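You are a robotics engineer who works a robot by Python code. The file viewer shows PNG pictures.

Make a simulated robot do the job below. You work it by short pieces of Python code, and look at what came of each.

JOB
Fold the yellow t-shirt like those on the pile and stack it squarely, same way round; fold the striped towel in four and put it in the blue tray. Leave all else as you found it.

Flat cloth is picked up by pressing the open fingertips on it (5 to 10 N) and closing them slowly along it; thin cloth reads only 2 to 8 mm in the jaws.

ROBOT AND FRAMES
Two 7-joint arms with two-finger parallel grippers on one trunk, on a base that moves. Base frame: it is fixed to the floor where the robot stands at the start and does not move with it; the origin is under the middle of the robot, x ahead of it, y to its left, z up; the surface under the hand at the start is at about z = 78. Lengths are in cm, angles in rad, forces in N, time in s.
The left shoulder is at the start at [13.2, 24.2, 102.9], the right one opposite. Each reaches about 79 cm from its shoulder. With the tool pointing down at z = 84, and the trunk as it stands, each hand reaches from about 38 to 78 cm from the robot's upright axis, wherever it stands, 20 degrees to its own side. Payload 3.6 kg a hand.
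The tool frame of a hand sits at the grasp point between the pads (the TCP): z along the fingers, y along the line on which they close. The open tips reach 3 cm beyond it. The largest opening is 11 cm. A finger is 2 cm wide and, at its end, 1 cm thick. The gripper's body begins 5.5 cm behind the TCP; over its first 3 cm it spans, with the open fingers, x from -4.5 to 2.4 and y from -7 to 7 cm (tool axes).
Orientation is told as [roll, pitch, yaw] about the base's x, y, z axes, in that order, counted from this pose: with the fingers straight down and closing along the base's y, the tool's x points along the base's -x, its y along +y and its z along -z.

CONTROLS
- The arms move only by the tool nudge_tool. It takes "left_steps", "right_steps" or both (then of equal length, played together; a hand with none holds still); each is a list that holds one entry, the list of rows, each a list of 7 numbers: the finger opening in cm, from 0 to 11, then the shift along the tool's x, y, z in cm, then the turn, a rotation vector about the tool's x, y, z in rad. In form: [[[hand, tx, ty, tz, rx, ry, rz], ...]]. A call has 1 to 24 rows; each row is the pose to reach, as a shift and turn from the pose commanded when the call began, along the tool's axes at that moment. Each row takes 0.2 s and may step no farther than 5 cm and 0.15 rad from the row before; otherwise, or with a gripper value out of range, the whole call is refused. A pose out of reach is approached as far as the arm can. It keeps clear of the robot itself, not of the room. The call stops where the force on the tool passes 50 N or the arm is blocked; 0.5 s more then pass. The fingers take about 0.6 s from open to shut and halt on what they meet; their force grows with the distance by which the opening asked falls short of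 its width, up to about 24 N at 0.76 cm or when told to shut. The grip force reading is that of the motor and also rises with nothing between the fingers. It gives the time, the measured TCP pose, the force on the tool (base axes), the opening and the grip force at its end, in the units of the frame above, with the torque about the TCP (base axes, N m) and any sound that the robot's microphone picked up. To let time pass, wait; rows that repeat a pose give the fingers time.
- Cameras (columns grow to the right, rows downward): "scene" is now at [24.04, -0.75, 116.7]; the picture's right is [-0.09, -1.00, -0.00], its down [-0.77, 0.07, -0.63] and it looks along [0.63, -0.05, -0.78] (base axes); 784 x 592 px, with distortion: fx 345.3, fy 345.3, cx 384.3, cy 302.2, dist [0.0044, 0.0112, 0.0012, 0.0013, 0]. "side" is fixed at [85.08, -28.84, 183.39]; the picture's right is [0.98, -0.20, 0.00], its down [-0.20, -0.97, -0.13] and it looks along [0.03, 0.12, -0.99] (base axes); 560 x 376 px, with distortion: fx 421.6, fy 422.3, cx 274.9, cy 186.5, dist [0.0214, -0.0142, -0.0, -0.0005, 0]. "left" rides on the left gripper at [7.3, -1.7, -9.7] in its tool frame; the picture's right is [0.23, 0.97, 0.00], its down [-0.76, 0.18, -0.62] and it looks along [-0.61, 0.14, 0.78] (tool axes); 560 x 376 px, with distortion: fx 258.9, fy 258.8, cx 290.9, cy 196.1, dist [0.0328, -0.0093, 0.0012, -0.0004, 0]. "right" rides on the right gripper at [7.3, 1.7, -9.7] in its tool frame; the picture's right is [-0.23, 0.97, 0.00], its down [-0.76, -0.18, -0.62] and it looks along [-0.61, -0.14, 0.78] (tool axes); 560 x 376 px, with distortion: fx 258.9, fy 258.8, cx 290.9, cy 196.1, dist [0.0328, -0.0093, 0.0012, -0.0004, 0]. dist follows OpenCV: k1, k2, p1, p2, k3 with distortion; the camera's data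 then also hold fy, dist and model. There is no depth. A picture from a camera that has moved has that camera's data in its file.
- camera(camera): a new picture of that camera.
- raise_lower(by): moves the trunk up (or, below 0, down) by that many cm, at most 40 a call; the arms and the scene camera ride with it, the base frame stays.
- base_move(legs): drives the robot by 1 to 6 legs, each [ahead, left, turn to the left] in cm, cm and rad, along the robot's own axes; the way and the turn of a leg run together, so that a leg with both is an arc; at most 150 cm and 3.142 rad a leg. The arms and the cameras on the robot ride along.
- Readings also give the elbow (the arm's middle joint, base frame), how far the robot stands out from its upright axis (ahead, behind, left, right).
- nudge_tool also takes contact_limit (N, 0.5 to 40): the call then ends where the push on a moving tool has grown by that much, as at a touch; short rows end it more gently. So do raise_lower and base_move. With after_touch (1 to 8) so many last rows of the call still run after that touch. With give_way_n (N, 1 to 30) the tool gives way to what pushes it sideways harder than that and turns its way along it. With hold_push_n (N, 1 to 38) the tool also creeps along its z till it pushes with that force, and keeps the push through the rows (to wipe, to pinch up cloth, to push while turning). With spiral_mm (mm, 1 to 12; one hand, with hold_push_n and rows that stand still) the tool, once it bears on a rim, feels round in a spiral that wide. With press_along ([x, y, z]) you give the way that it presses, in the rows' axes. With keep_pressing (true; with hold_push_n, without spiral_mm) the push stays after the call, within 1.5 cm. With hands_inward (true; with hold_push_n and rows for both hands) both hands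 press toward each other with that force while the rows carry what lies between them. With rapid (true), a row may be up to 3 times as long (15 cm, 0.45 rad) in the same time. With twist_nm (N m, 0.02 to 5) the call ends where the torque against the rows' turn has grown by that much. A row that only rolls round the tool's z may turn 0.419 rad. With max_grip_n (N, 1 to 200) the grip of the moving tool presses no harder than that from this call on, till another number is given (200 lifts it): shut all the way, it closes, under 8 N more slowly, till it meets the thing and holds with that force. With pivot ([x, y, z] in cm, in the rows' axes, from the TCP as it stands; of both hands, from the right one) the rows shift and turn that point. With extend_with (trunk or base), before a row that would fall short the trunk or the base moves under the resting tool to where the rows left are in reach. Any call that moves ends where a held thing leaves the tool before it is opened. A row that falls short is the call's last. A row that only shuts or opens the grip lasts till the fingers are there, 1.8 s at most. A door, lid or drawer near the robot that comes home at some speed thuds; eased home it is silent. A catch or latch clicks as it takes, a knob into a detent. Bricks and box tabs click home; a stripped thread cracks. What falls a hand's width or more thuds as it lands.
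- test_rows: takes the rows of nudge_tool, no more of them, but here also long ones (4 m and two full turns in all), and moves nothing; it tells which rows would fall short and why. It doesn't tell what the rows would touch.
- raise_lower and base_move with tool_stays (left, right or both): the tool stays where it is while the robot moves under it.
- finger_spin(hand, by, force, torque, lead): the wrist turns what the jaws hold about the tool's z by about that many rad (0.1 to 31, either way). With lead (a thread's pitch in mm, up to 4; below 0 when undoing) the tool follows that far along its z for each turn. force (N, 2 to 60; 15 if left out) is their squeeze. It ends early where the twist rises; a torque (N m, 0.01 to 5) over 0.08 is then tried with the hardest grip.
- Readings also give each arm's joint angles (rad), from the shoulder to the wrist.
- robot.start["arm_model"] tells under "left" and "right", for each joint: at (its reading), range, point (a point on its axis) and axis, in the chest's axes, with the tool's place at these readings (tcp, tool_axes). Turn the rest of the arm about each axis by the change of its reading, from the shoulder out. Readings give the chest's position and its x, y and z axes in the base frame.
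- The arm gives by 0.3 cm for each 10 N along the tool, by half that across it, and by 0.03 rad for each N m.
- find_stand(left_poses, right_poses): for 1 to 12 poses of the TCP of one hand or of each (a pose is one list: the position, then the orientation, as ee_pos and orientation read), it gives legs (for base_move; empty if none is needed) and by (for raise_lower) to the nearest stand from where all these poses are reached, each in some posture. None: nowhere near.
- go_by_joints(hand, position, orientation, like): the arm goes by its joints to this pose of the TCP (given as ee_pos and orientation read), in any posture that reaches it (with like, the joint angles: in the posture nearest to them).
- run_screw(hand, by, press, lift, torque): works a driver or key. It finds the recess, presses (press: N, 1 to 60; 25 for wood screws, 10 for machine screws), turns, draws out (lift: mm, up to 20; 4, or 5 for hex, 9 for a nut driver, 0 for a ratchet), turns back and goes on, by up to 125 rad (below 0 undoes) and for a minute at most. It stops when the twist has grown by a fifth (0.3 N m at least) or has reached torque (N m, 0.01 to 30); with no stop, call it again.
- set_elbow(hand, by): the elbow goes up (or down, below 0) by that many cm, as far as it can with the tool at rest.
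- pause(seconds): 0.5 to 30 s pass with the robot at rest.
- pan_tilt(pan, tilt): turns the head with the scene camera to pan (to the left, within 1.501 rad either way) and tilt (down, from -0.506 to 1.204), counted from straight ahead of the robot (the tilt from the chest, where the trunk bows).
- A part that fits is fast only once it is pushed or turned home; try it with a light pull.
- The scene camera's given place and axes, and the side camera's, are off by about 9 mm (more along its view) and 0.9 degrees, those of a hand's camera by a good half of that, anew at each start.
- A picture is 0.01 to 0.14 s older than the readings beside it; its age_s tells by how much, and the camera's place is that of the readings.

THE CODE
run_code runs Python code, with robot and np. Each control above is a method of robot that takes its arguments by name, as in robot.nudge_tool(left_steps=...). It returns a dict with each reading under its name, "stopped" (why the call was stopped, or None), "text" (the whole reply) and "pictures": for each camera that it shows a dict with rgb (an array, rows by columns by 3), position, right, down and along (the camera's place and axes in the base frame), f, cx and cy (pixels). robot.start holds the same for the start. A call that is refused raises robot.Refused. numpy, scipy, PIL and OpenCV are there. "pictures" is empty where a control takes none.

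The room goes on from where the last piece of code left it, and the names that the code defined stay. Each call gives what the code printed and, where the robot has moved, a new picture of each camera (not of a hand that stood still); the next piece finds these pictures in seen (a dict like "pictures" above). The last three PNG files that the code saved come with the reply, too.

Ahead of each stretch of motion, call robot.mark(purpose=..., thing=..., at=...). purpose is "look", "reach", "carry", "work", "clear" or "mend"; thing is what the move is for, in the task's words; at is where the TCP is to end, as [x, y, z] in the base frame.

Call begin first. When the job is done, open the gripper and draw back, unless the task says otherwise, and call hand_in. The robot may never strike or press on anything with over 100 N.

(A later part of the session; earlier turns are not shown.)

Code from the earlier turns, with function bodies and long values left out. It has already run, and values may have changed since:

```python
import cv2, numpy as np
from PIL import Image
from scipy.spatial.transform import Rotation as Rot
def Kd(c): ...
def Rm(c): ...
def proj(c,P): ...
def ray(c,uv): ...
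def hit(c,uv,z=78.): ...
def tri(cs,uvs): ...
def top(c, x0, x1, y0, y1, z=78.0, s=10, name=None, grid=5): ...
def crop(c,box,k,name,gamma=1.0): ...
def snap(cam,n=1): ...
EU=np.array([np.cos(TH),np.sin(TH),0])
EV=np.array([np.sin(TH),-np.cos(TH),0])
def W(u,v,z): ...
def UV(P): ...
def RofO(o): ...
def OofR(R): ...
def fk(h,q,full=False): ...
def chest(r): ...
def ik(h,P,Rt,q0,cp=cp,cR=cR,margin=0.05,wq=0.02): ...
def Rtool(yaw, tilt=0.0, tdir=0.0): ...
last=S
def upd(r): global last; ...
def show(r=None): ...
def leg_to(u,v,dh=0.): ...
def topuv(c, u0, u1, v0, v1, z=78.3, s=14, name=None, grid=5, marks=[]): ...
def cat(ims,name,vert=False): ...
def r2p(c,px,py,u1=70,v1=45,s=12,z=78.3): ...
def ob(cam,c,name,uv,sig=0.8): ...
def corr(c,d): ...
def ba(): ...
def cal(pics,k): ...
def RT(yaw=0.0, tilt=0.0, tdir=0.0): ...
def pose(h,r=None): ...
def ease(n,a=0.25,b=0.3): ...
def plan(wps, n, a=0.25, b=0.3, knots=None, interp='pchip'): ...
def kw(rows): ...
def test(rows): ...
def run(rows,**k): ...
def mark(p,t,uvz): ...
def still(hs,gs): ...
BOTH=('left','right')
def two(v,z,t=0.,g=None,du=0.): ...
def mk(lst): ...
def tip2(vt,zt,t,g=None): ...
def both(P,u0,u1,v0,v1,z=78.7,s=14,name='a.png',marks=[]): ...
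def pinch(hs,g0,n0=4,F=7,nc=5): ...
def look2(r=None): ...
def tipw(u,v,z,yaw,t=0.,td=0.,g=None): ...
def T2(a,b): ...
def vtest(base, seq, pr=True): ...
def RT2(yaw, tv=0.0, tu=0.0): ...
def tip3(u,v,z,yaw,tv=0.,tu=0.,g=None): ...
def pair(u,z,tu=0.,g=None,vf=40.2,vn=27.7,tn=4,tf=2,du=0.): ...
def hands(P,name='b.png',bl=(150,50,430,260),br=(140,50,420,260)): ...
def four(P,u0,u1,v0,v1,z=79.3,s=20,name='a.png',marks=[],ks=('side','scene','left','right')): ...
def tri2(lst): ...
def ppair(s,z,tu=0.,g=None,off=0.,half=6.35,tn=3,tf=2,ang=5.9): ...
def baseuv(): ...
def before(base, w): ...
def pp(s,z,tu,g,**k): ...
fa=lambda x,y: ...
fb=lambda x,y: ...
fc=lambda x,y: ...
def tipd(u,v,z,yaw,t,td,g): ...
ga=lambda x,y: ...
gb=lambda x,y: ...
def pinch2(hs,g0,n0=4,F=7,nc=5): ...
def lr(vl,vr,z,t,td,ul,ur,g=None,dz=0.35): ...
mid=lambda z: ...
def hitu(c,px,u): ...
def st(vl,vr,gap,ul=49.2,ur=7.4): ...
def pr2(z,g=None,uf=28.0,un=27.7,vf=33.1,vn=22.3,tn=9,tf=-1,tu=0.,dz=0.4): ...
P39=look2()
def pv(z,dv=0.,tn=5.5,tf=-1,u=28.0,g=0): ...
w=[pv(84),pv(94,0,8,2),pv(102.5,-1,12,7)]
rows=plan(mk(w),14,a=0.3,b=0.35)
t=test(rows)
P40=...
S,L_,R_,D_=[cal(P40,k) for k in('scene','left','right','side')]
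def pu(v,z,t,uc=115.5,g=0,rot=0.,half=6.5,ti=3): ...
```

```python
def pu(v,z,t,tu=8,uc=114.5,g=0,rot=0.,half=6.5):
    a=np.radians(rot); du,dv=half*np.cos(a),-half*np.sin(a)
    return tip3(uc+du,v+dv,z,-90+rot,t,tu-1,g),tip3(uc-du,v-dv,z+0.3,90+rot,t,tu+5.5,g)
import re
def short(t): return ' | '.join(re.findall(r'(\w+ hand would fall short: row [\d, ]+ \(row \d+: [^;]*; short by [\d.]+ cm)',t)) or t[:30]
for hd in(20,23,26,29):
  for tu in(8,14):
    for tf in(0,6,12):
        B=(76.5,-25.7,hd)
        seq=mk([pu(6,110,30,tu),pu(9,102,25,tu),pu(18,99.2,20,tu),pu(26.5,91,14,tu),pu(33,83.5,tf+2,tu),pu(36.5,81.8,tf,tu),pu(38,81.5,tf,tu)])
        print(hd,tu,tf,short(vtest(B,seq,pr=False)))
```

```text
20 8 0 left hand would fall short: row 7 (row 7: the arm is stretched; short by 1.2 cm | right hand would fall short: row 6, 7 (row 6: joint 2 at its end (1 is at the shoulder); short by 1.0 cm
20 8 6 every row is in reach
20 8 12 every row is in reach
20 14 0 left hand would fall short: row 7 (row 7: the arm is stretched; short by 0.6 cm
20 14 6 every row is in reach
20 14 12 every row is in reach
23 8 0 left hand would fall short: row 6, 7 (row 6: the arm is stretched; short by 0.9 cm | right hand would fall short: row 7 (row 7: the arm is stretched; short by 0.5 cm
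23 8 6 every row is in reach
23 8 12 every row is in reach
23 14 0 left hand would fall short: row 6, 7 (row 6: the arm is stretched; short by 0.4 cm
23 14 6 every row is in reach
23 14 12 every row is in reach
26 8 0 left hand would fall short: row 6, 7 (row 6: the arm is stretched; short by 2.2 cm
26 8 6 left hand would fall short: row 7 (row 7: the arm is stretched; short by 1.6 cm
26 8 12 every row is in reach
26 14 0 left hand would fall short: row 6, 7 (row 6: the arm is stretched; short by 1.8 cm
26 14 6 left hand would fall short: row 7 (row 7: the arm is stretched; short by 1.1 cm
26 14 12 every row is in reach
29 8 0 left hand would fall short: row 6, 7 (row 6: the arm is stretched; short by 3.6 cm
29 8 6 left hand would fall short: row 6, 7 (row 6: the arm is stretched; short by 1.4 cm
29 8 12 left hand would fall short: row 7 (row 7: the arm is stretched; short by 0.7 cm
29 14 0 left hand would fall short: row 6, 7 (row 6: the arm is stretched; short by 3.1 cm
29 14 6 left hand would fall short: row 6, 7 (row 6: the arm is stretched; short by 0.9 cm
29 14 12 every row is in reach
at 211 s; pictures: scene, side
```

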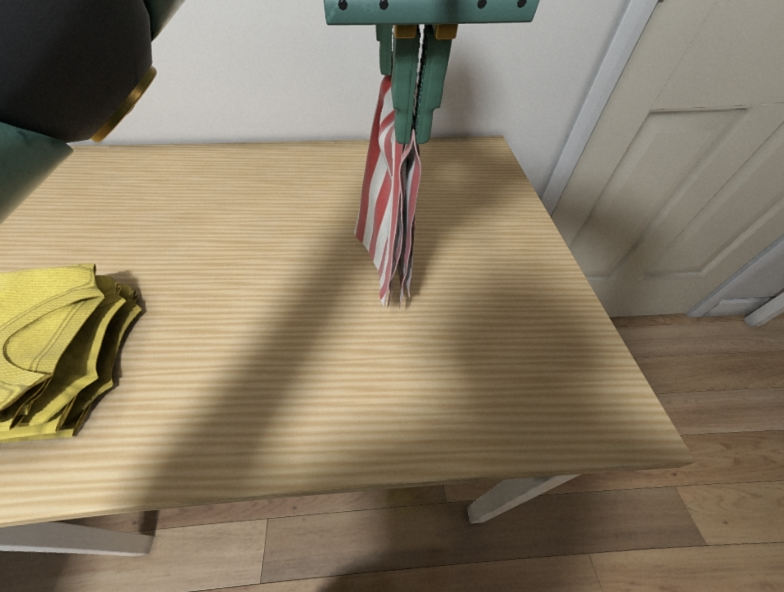

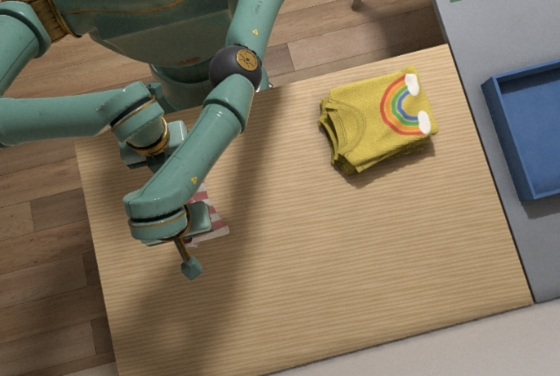

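```python
def pg(uc,vc,z,phi,t,tu):
    Rz=Rot.from_euler('z',np.radians(phi-90)).as_matrix(); out=[]
    for p,R,g in pu(0,z,t,tu,uc=0):
        out.append((tuple(UV(Rz@(W(*p)-W(0,0,0))+W(uc,vc,0))[0]),Rz@R,g))
    return tuple(out)
BT=(76.5,-25.7,21)
end=tuple(before(BT,x) for x in pu(5.5,111.5,30,10))
ce=(np.array(end[0][0])+3*np.array([end[0][1][:,2]@EU,end[0][1][:,2]@EV,end[0][1][2,2]])+np.array(end[1][0])+3*np.array([end[1][1][:,2]@EU,end[1][1][:,2]@EV,end[1][1][2,2]]))/2
print(ce)
w=[pg(32,24,107.5,12,5,14),pg(40,20.5,110.8,31,13,14),pg(48.5,15.5,111.5,51,22,12),end]
rows=plan(mk(w),18,a=0.3,b=0.35)
t=test(rows); print(leg_to(BT[0],BT[1],np.radians(BT[2])))
if 'every' in t:
    mark('carry','striped towel',pu(5.5,111.5,30,10)[0][0])
    run(rows); show()
    P41=look2()
    print('gap',np.linalg.norm((pose('left')[0]+3*pose('left')[1][:,2])-(pose('right')[0]+3*pose('right')[1][:,2])))
    if last['stopped'] is None and last['left_opening']>0.1 and last['right_opening']>0.25:
        upd(robot.base_move(legs=[leg_to(BT[0],BT[1],np.radians(BT[2]))])); show(); print(baseuv())
        P42=look2()
```

```text
[ 56.78927168  10.78428335 111.65      ]
every row is in reach
[14.277549585353563, 42.548911995090194, 0.3617006875617339]
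["left joints allow a turn about the tool's z of: [2.967, -3.316]", "right joints allow a turn about the tool's z of: [1.92, -4.363]"]
t 215.4 stopped: None
  left uvz [ 63.09  11.56 114.12] o [0.522, 0.156, 2.833] F [0.0, -0.1, -0.1] open 0.16 grip 17.6 q [2.608, 1.197, -1.323, 2.087, 2.744, -2.342, -0.145] elb [ 84.  -9. 113.]
  right uvz [ 50.61   6.76 114.23] o [-0.524, -0.272, -0.307] F [-0.1, 0.7, -0.2] open 0.37 grip 15.4 q [2.674, -0.375, -1.269, 1.246, 2.496, -2.269, 1.367] elb [ 22.   1. 123.]
  base uv [ 32.3 -31.8] hd 0.005 out [46.0, 30.0, 59.0, 31.0]
gap 13.072507265494362
t 219.0 stopped: None
  left uvz [121.05   2.91 114.03] o [0.522, 0.155, -3.088] F [0.4, -0.1, -0.3] open 0.16 grip 17.7 q [2.608, 1.197, -1.323, 2.089, 2.742, -2.34, -0.147] elb [134. -24. 113.]
  right uvz [107.71   2.85 114.23] o [-0.524, -0.272, 0.056] F [0.1, 1.0, 0.0] open 0.37 grip 15.1 q [2.674, -0.377, -1.269, 1.244, 2.496, -2.269, 1.367] elb [ 79.   7. 123.]
  base uv [ 76.4 -26.7] hd 0.371 out [46.0, 31.0, 59.0, 31.0]
(np.float64(76.38109853600093), np.float64(-26.673145416949144), np.float64(21.246332457520744))
at 221 s; pictures: scene, right, left, side
```

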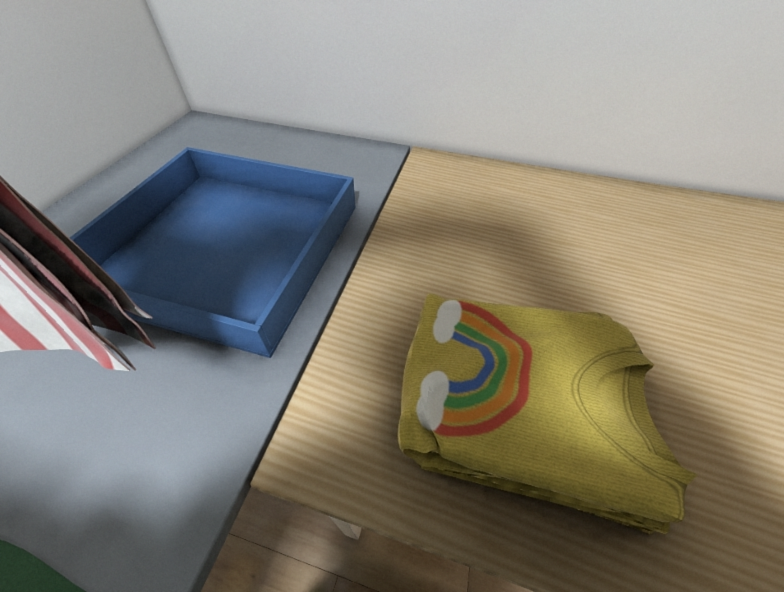

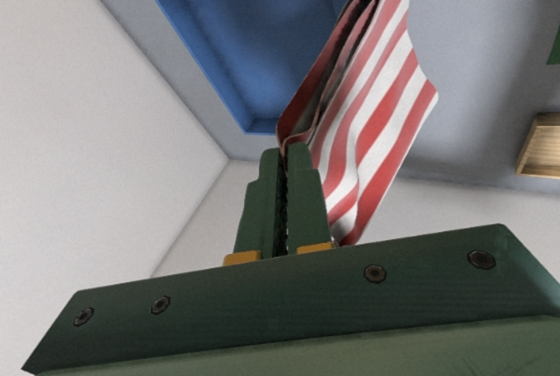

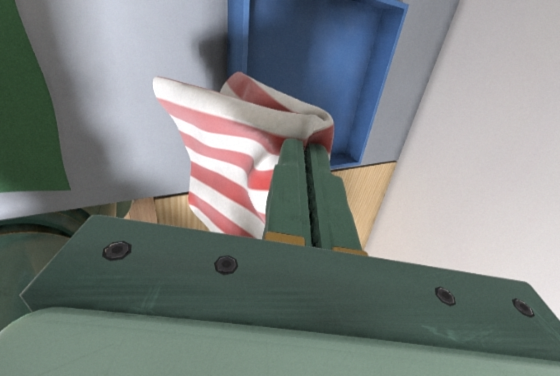

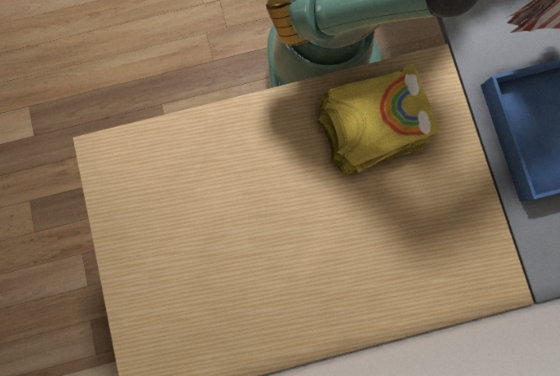

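```python
ims=[topuv(cal(P42,k),98,138,4,48,z=84.5,s=20,grid=2) for k in('side','scene','left','right')]
w_,h_=ims[0].size; I=Image.new('RGB',(2*w_,2*h_))
for i,m in enumerate(ims): I.paste(m,((i%2)*w_,(i//2)*h_))
I.save('a.png')
crop(P42['scene'],(0,130,380,390),4,'b.png',0.8)
cat([Image.fromarray(P42['side']['rgb']).crop((460,0,560,220)).resize((500,1100),Image.BICUBIC),Image.fromarray(P42['left']['rgb']).crop((130,0,420,220)).resize((1450,1100),Image.BICUBIC)],'c.png')
```

```text
at 221 s; pictures: a.png, b.png, c.png
```

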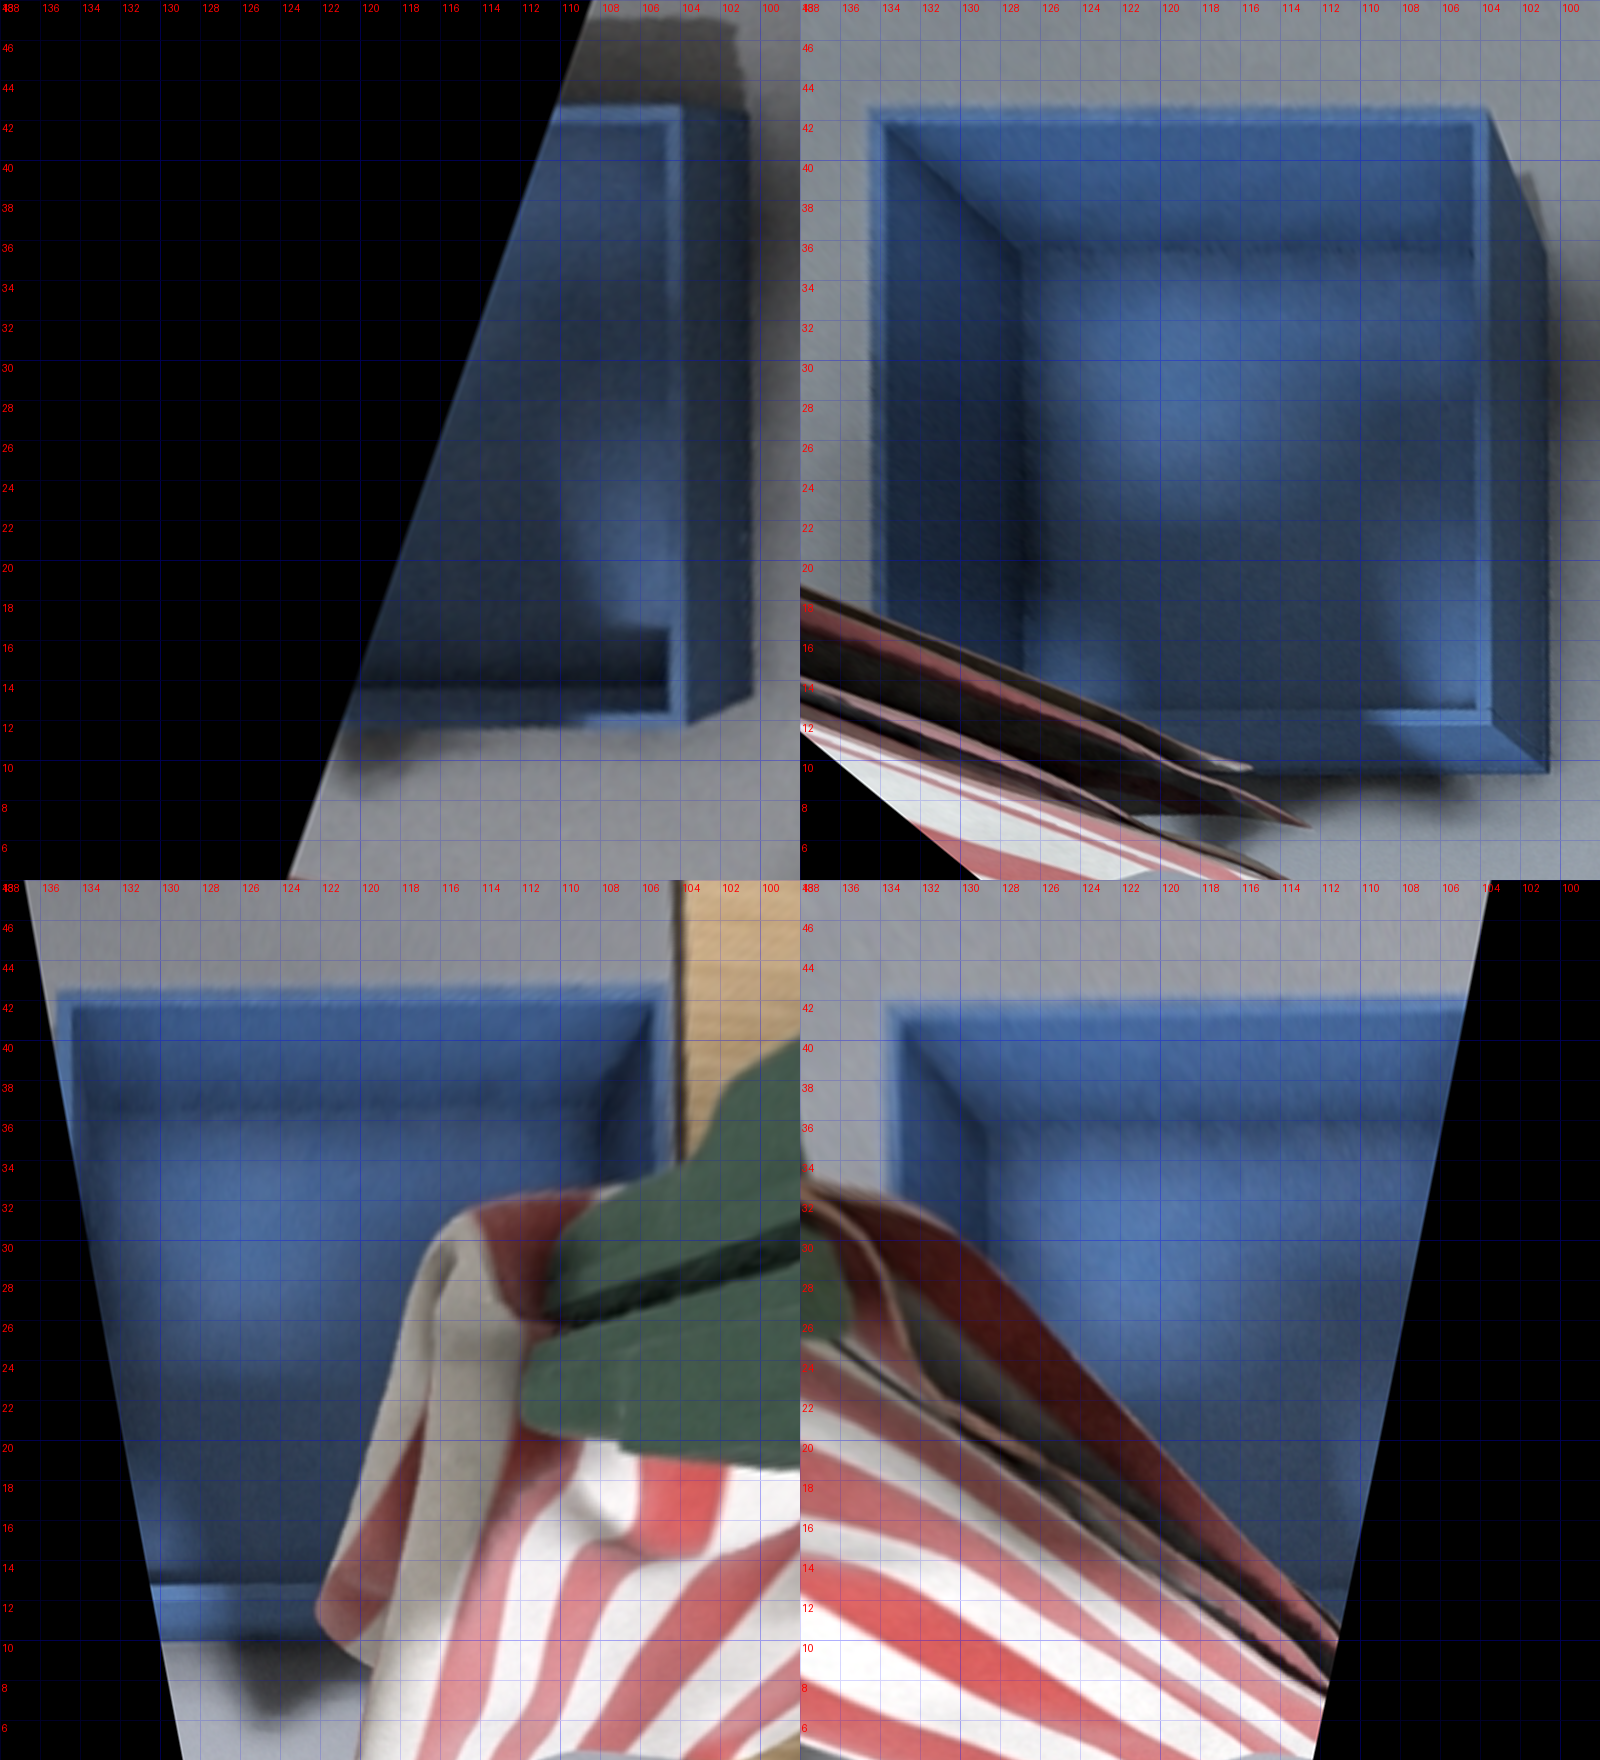

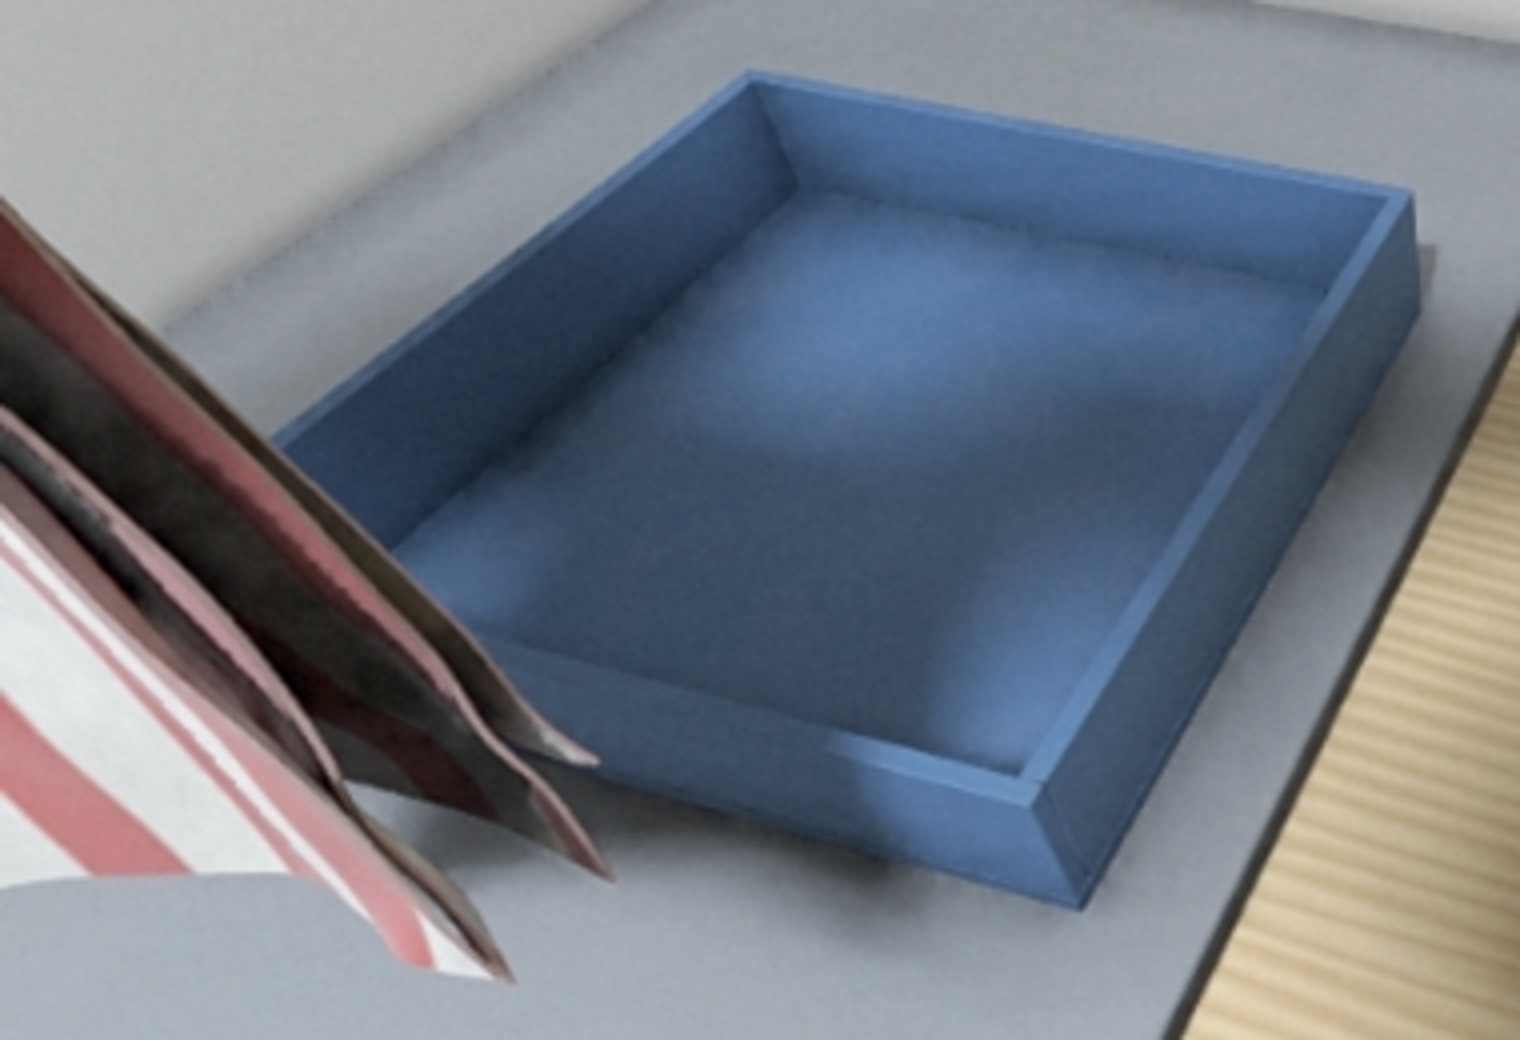

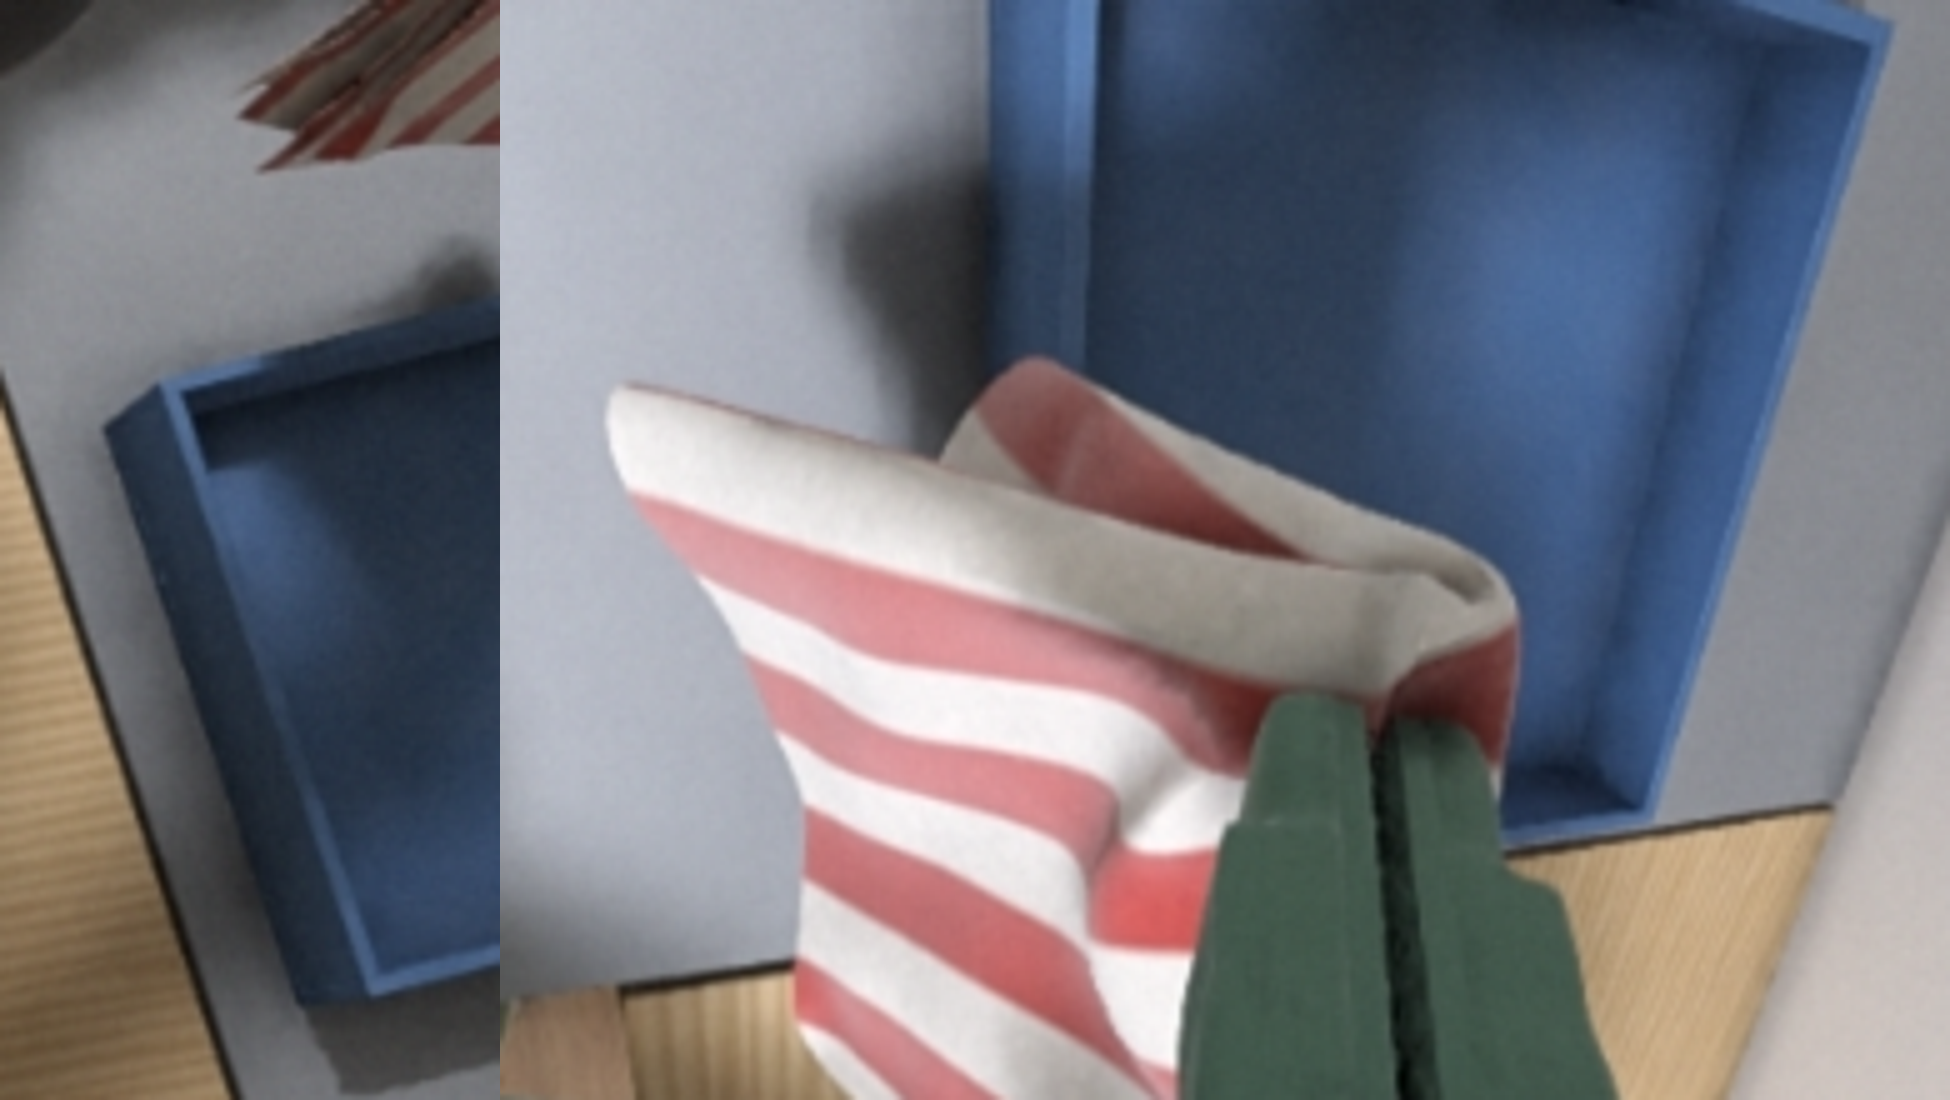

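```python
UC=115.6
wA=[pu(6,104.3,26,11,115.0),pu(11.5,101.2,24,12,UC),pu(18,99.2,20,12,UC),pu(23,95.7,17,12,UC)]
wB=[pu(26.8,91,13,12,UC),pu(29.5,87,10,12,UC),pu(33.2,84,8,12,UC),pu(36.3,82.4,7,12,UC),pu(38,82,8,12,UC)]
print(short(vtest(baseuv(),mk(wA+wB),pr=False)))
rows=plan(mk(wA),14,a=0.25,b=0.25)
t=test(rows)
if 'every' in t:
    mark('carry','striped towel',wB[3][0][0])
    run(rows); show()
    P43=look2()
    cat([topuv(cal(P43,k),98,138,0,48,z=84.5,s=18,grid=2) for k in('side','scene')],'a.png')
    crop(P43['scene'],(0,60,380,390),4,'b.png',0.8)
```

```text
every row is in reach
every row is in reach
["left joints allow a turn about the tool's z of: [2.967, -3.84]", "right joints allow a turn about the tool's z of: [2.793, -4.014]"]
t 225.0 stopped: None
  left uvz [121.54  22.14  98.56] o [0.297, 0.192, -3.088] F [0.1, 0.0, -0.2] open 0.16 grip 17.5 q [2.086, 0.777, -1.41, 1.689, 2.136, -2.082, -0.377] elb [131.  -8. 108.]
  right uvz [108.25  22.08  98.73] o [-0.302, -0.304, 0.055] F [-0.1, 0.7, -0.2] open 0.37 grip 14.9 q [2.012, -0.113, -1.281, 1.316, 1.923, -2.018, 0.902] elb [ 75.  20. 108.]
  base uv [ 76.3 -26.7] hd 0.371 out [66.0, 31.0, 51.0, 30.0]
at 225 s; pictures: scene, right, left, side, a.png, b.png
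```

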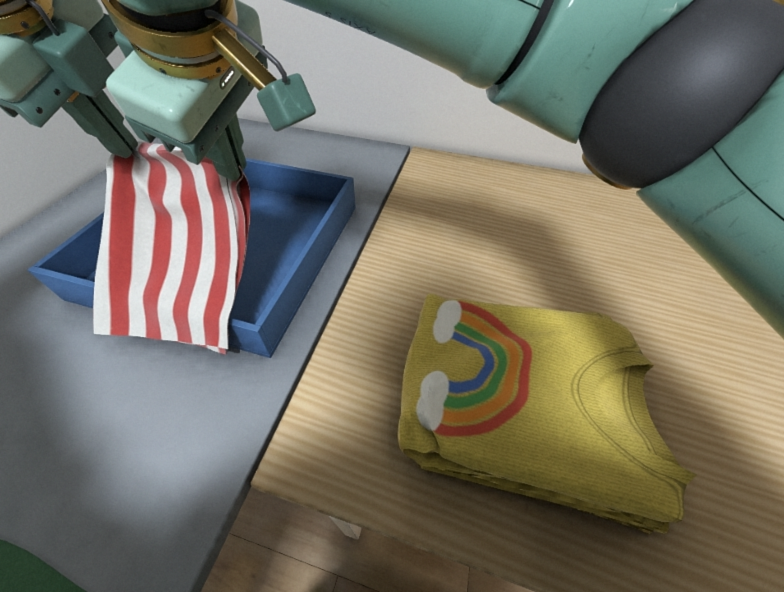

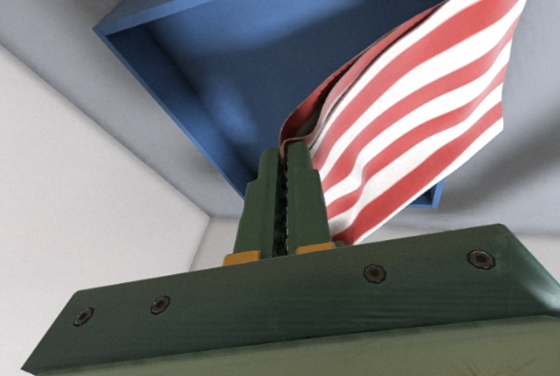

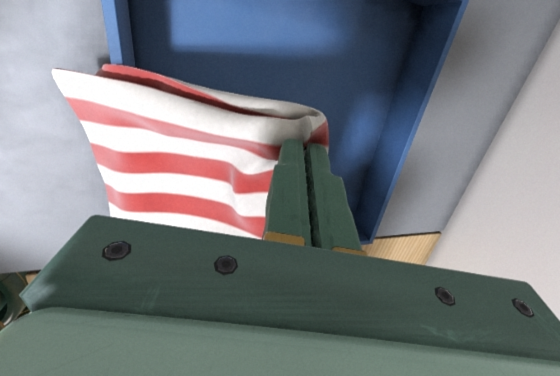

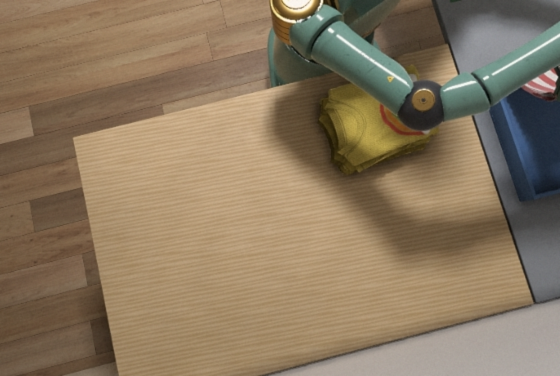

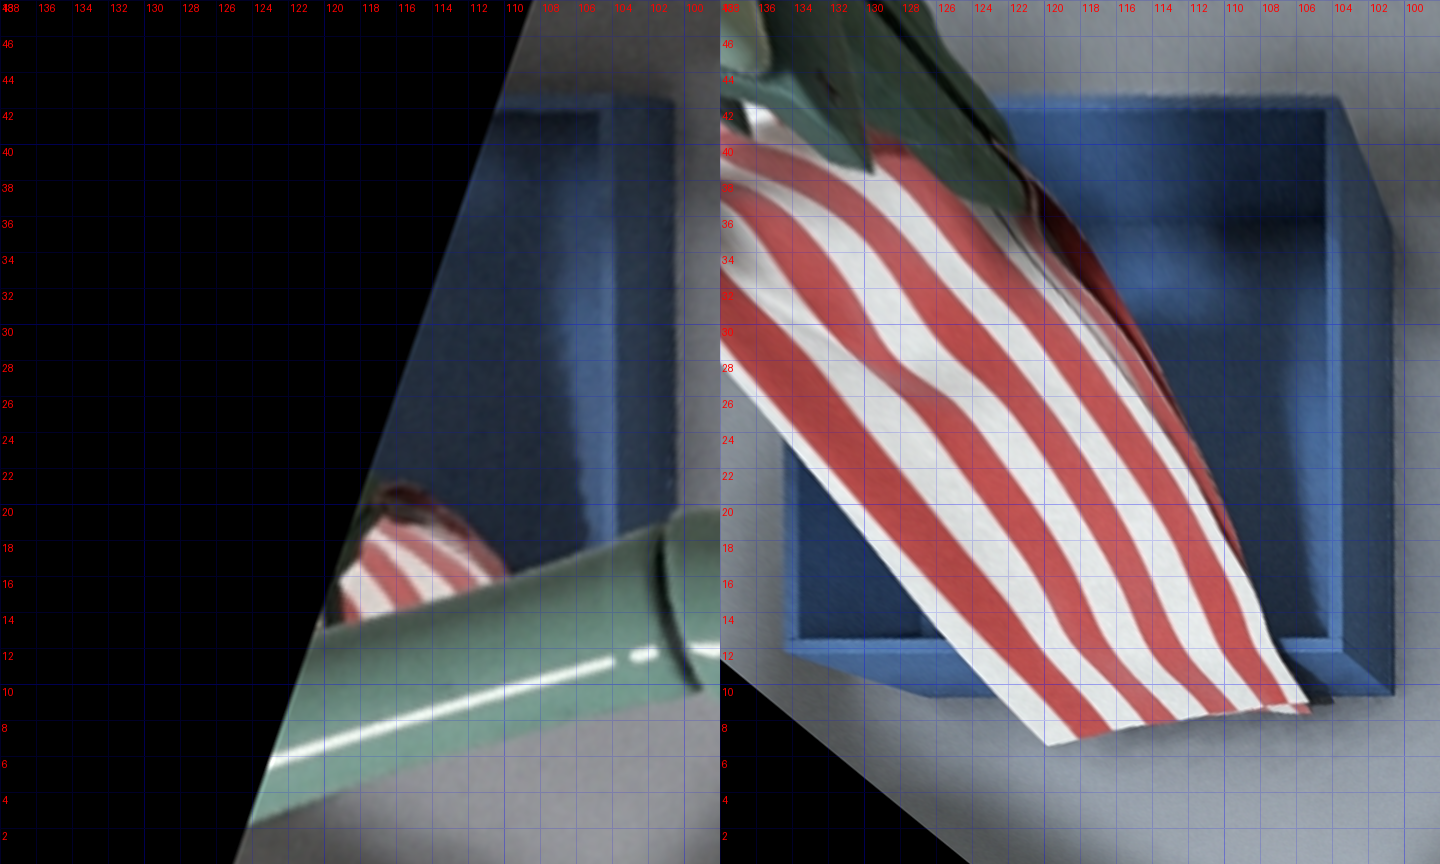

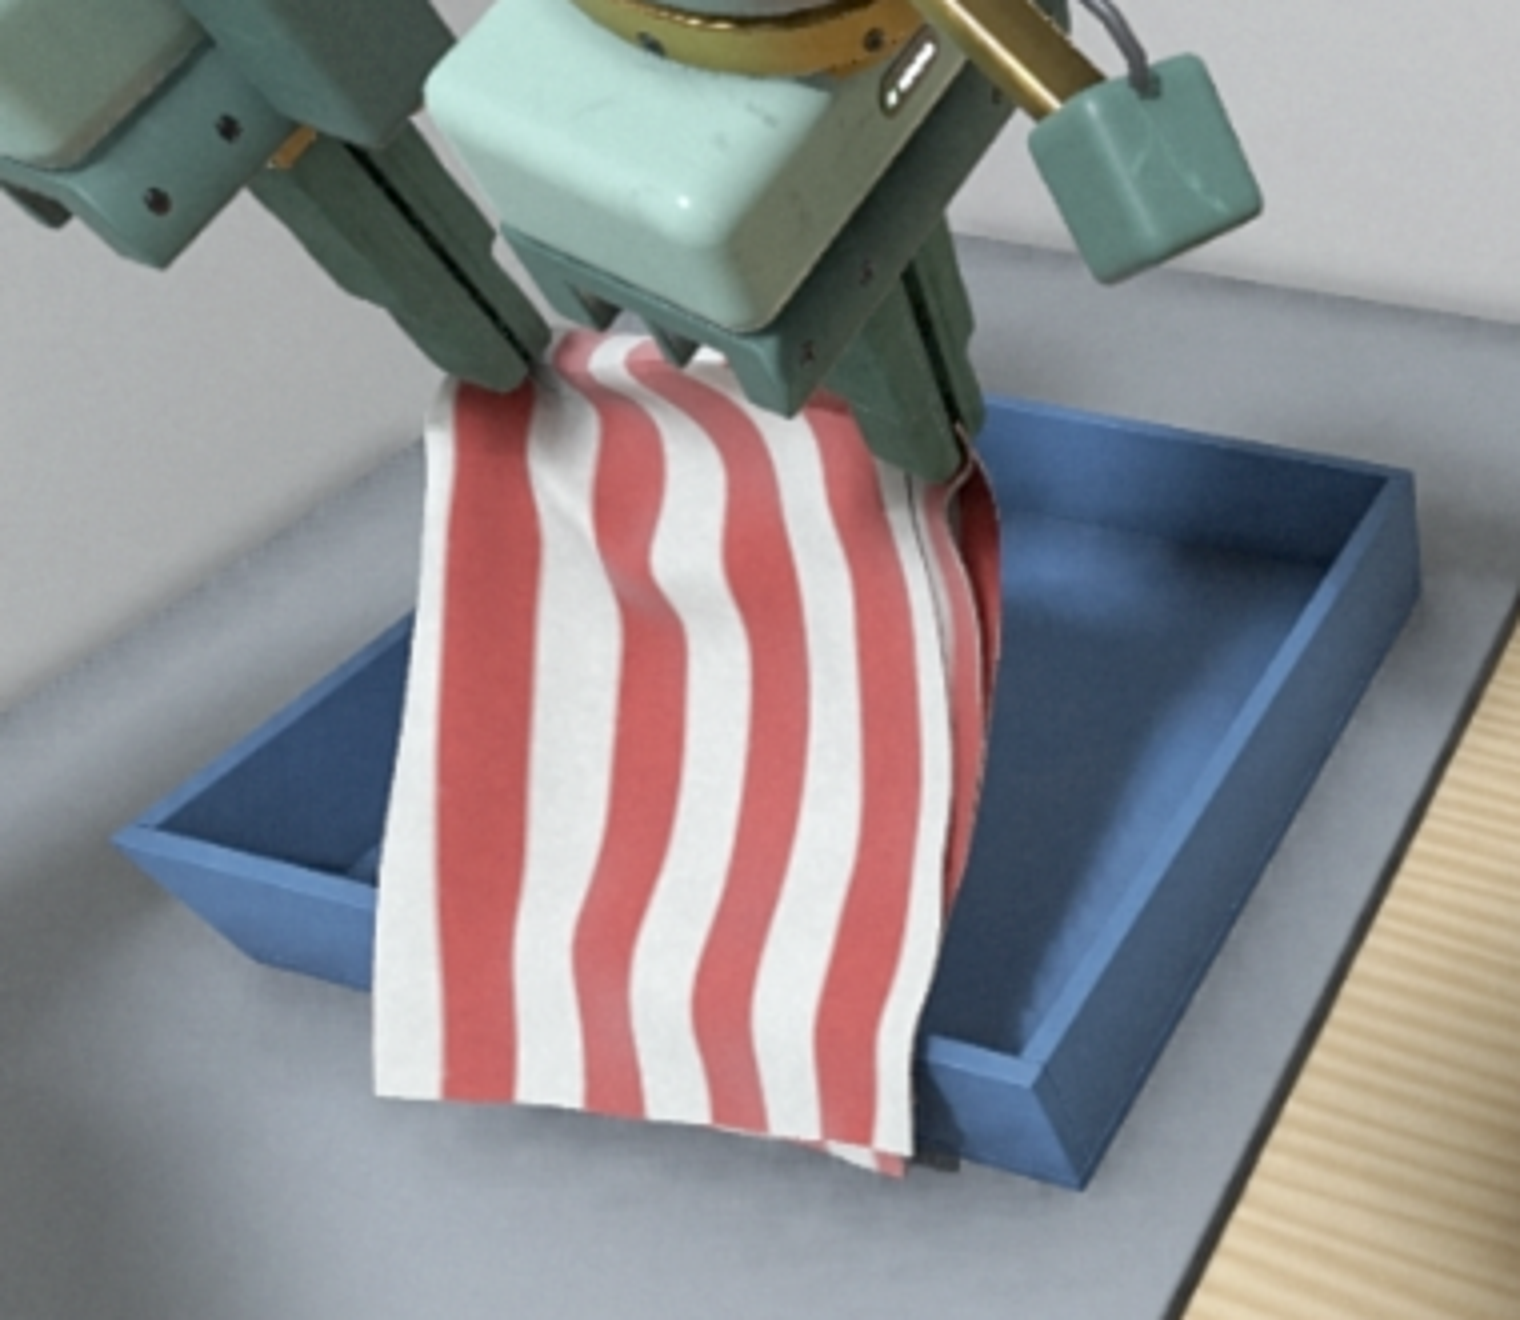

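```python
rows=plan(mk(wB[:4]),13,a=0.2,b=0.35)
t=test(rows)
if 'every' in t:
    mark('carry','striped towel',wB[3][0][0])
    run(rows); show()
    P44=look2()
    cat([topuv(cal(P44,k),98,138,4,48,z=79.6,s=18,grid=2) for k in('side','scene')],'a.png')
    crop(P44['scene'],(0,60,380,390),4,'b.png',0.8)
    cat([Image.fromarray(P44[k]['rgb']).resize((1120,752),Image.BICUBIC) for k in BOTH],'c.png',vert=True)
```

```text
every row is in reach
["left joints allow a turn about the tool's z of: [2.094, -4.014]", "right joints allow a turn about the tool's z of: [2.967, -2.967]"]
t 228.0 stopped: None
  left uvz [121.54  35.97  85.32] o [0.121, 0.195, -3.089] F [0.1, 0.4, -0.2] open 0.16 grip 18.1 q [1.85, 0.202, -1.396, 0.693, 1.808, -1.874, -0.881] elb [118.   5. 102.]
  right uvz [108.18  35.93  85.44] o [-0.119, -0.305, 0.052] F [-0.5, 0.5, -0.2] open 0.37 grip 15.3 q [1.768, -0.195, -1.161, 0.634, 1.667, -1.669, 0.096] elb [ 78.  19. 100.]
  base uv [ 76.3 -26.7] hd 0.371 out [80.0, 31.0, 35.0, 30.0]
at 228 s; pictures: scene, right, left, side, a.png, b.png, c.png
```

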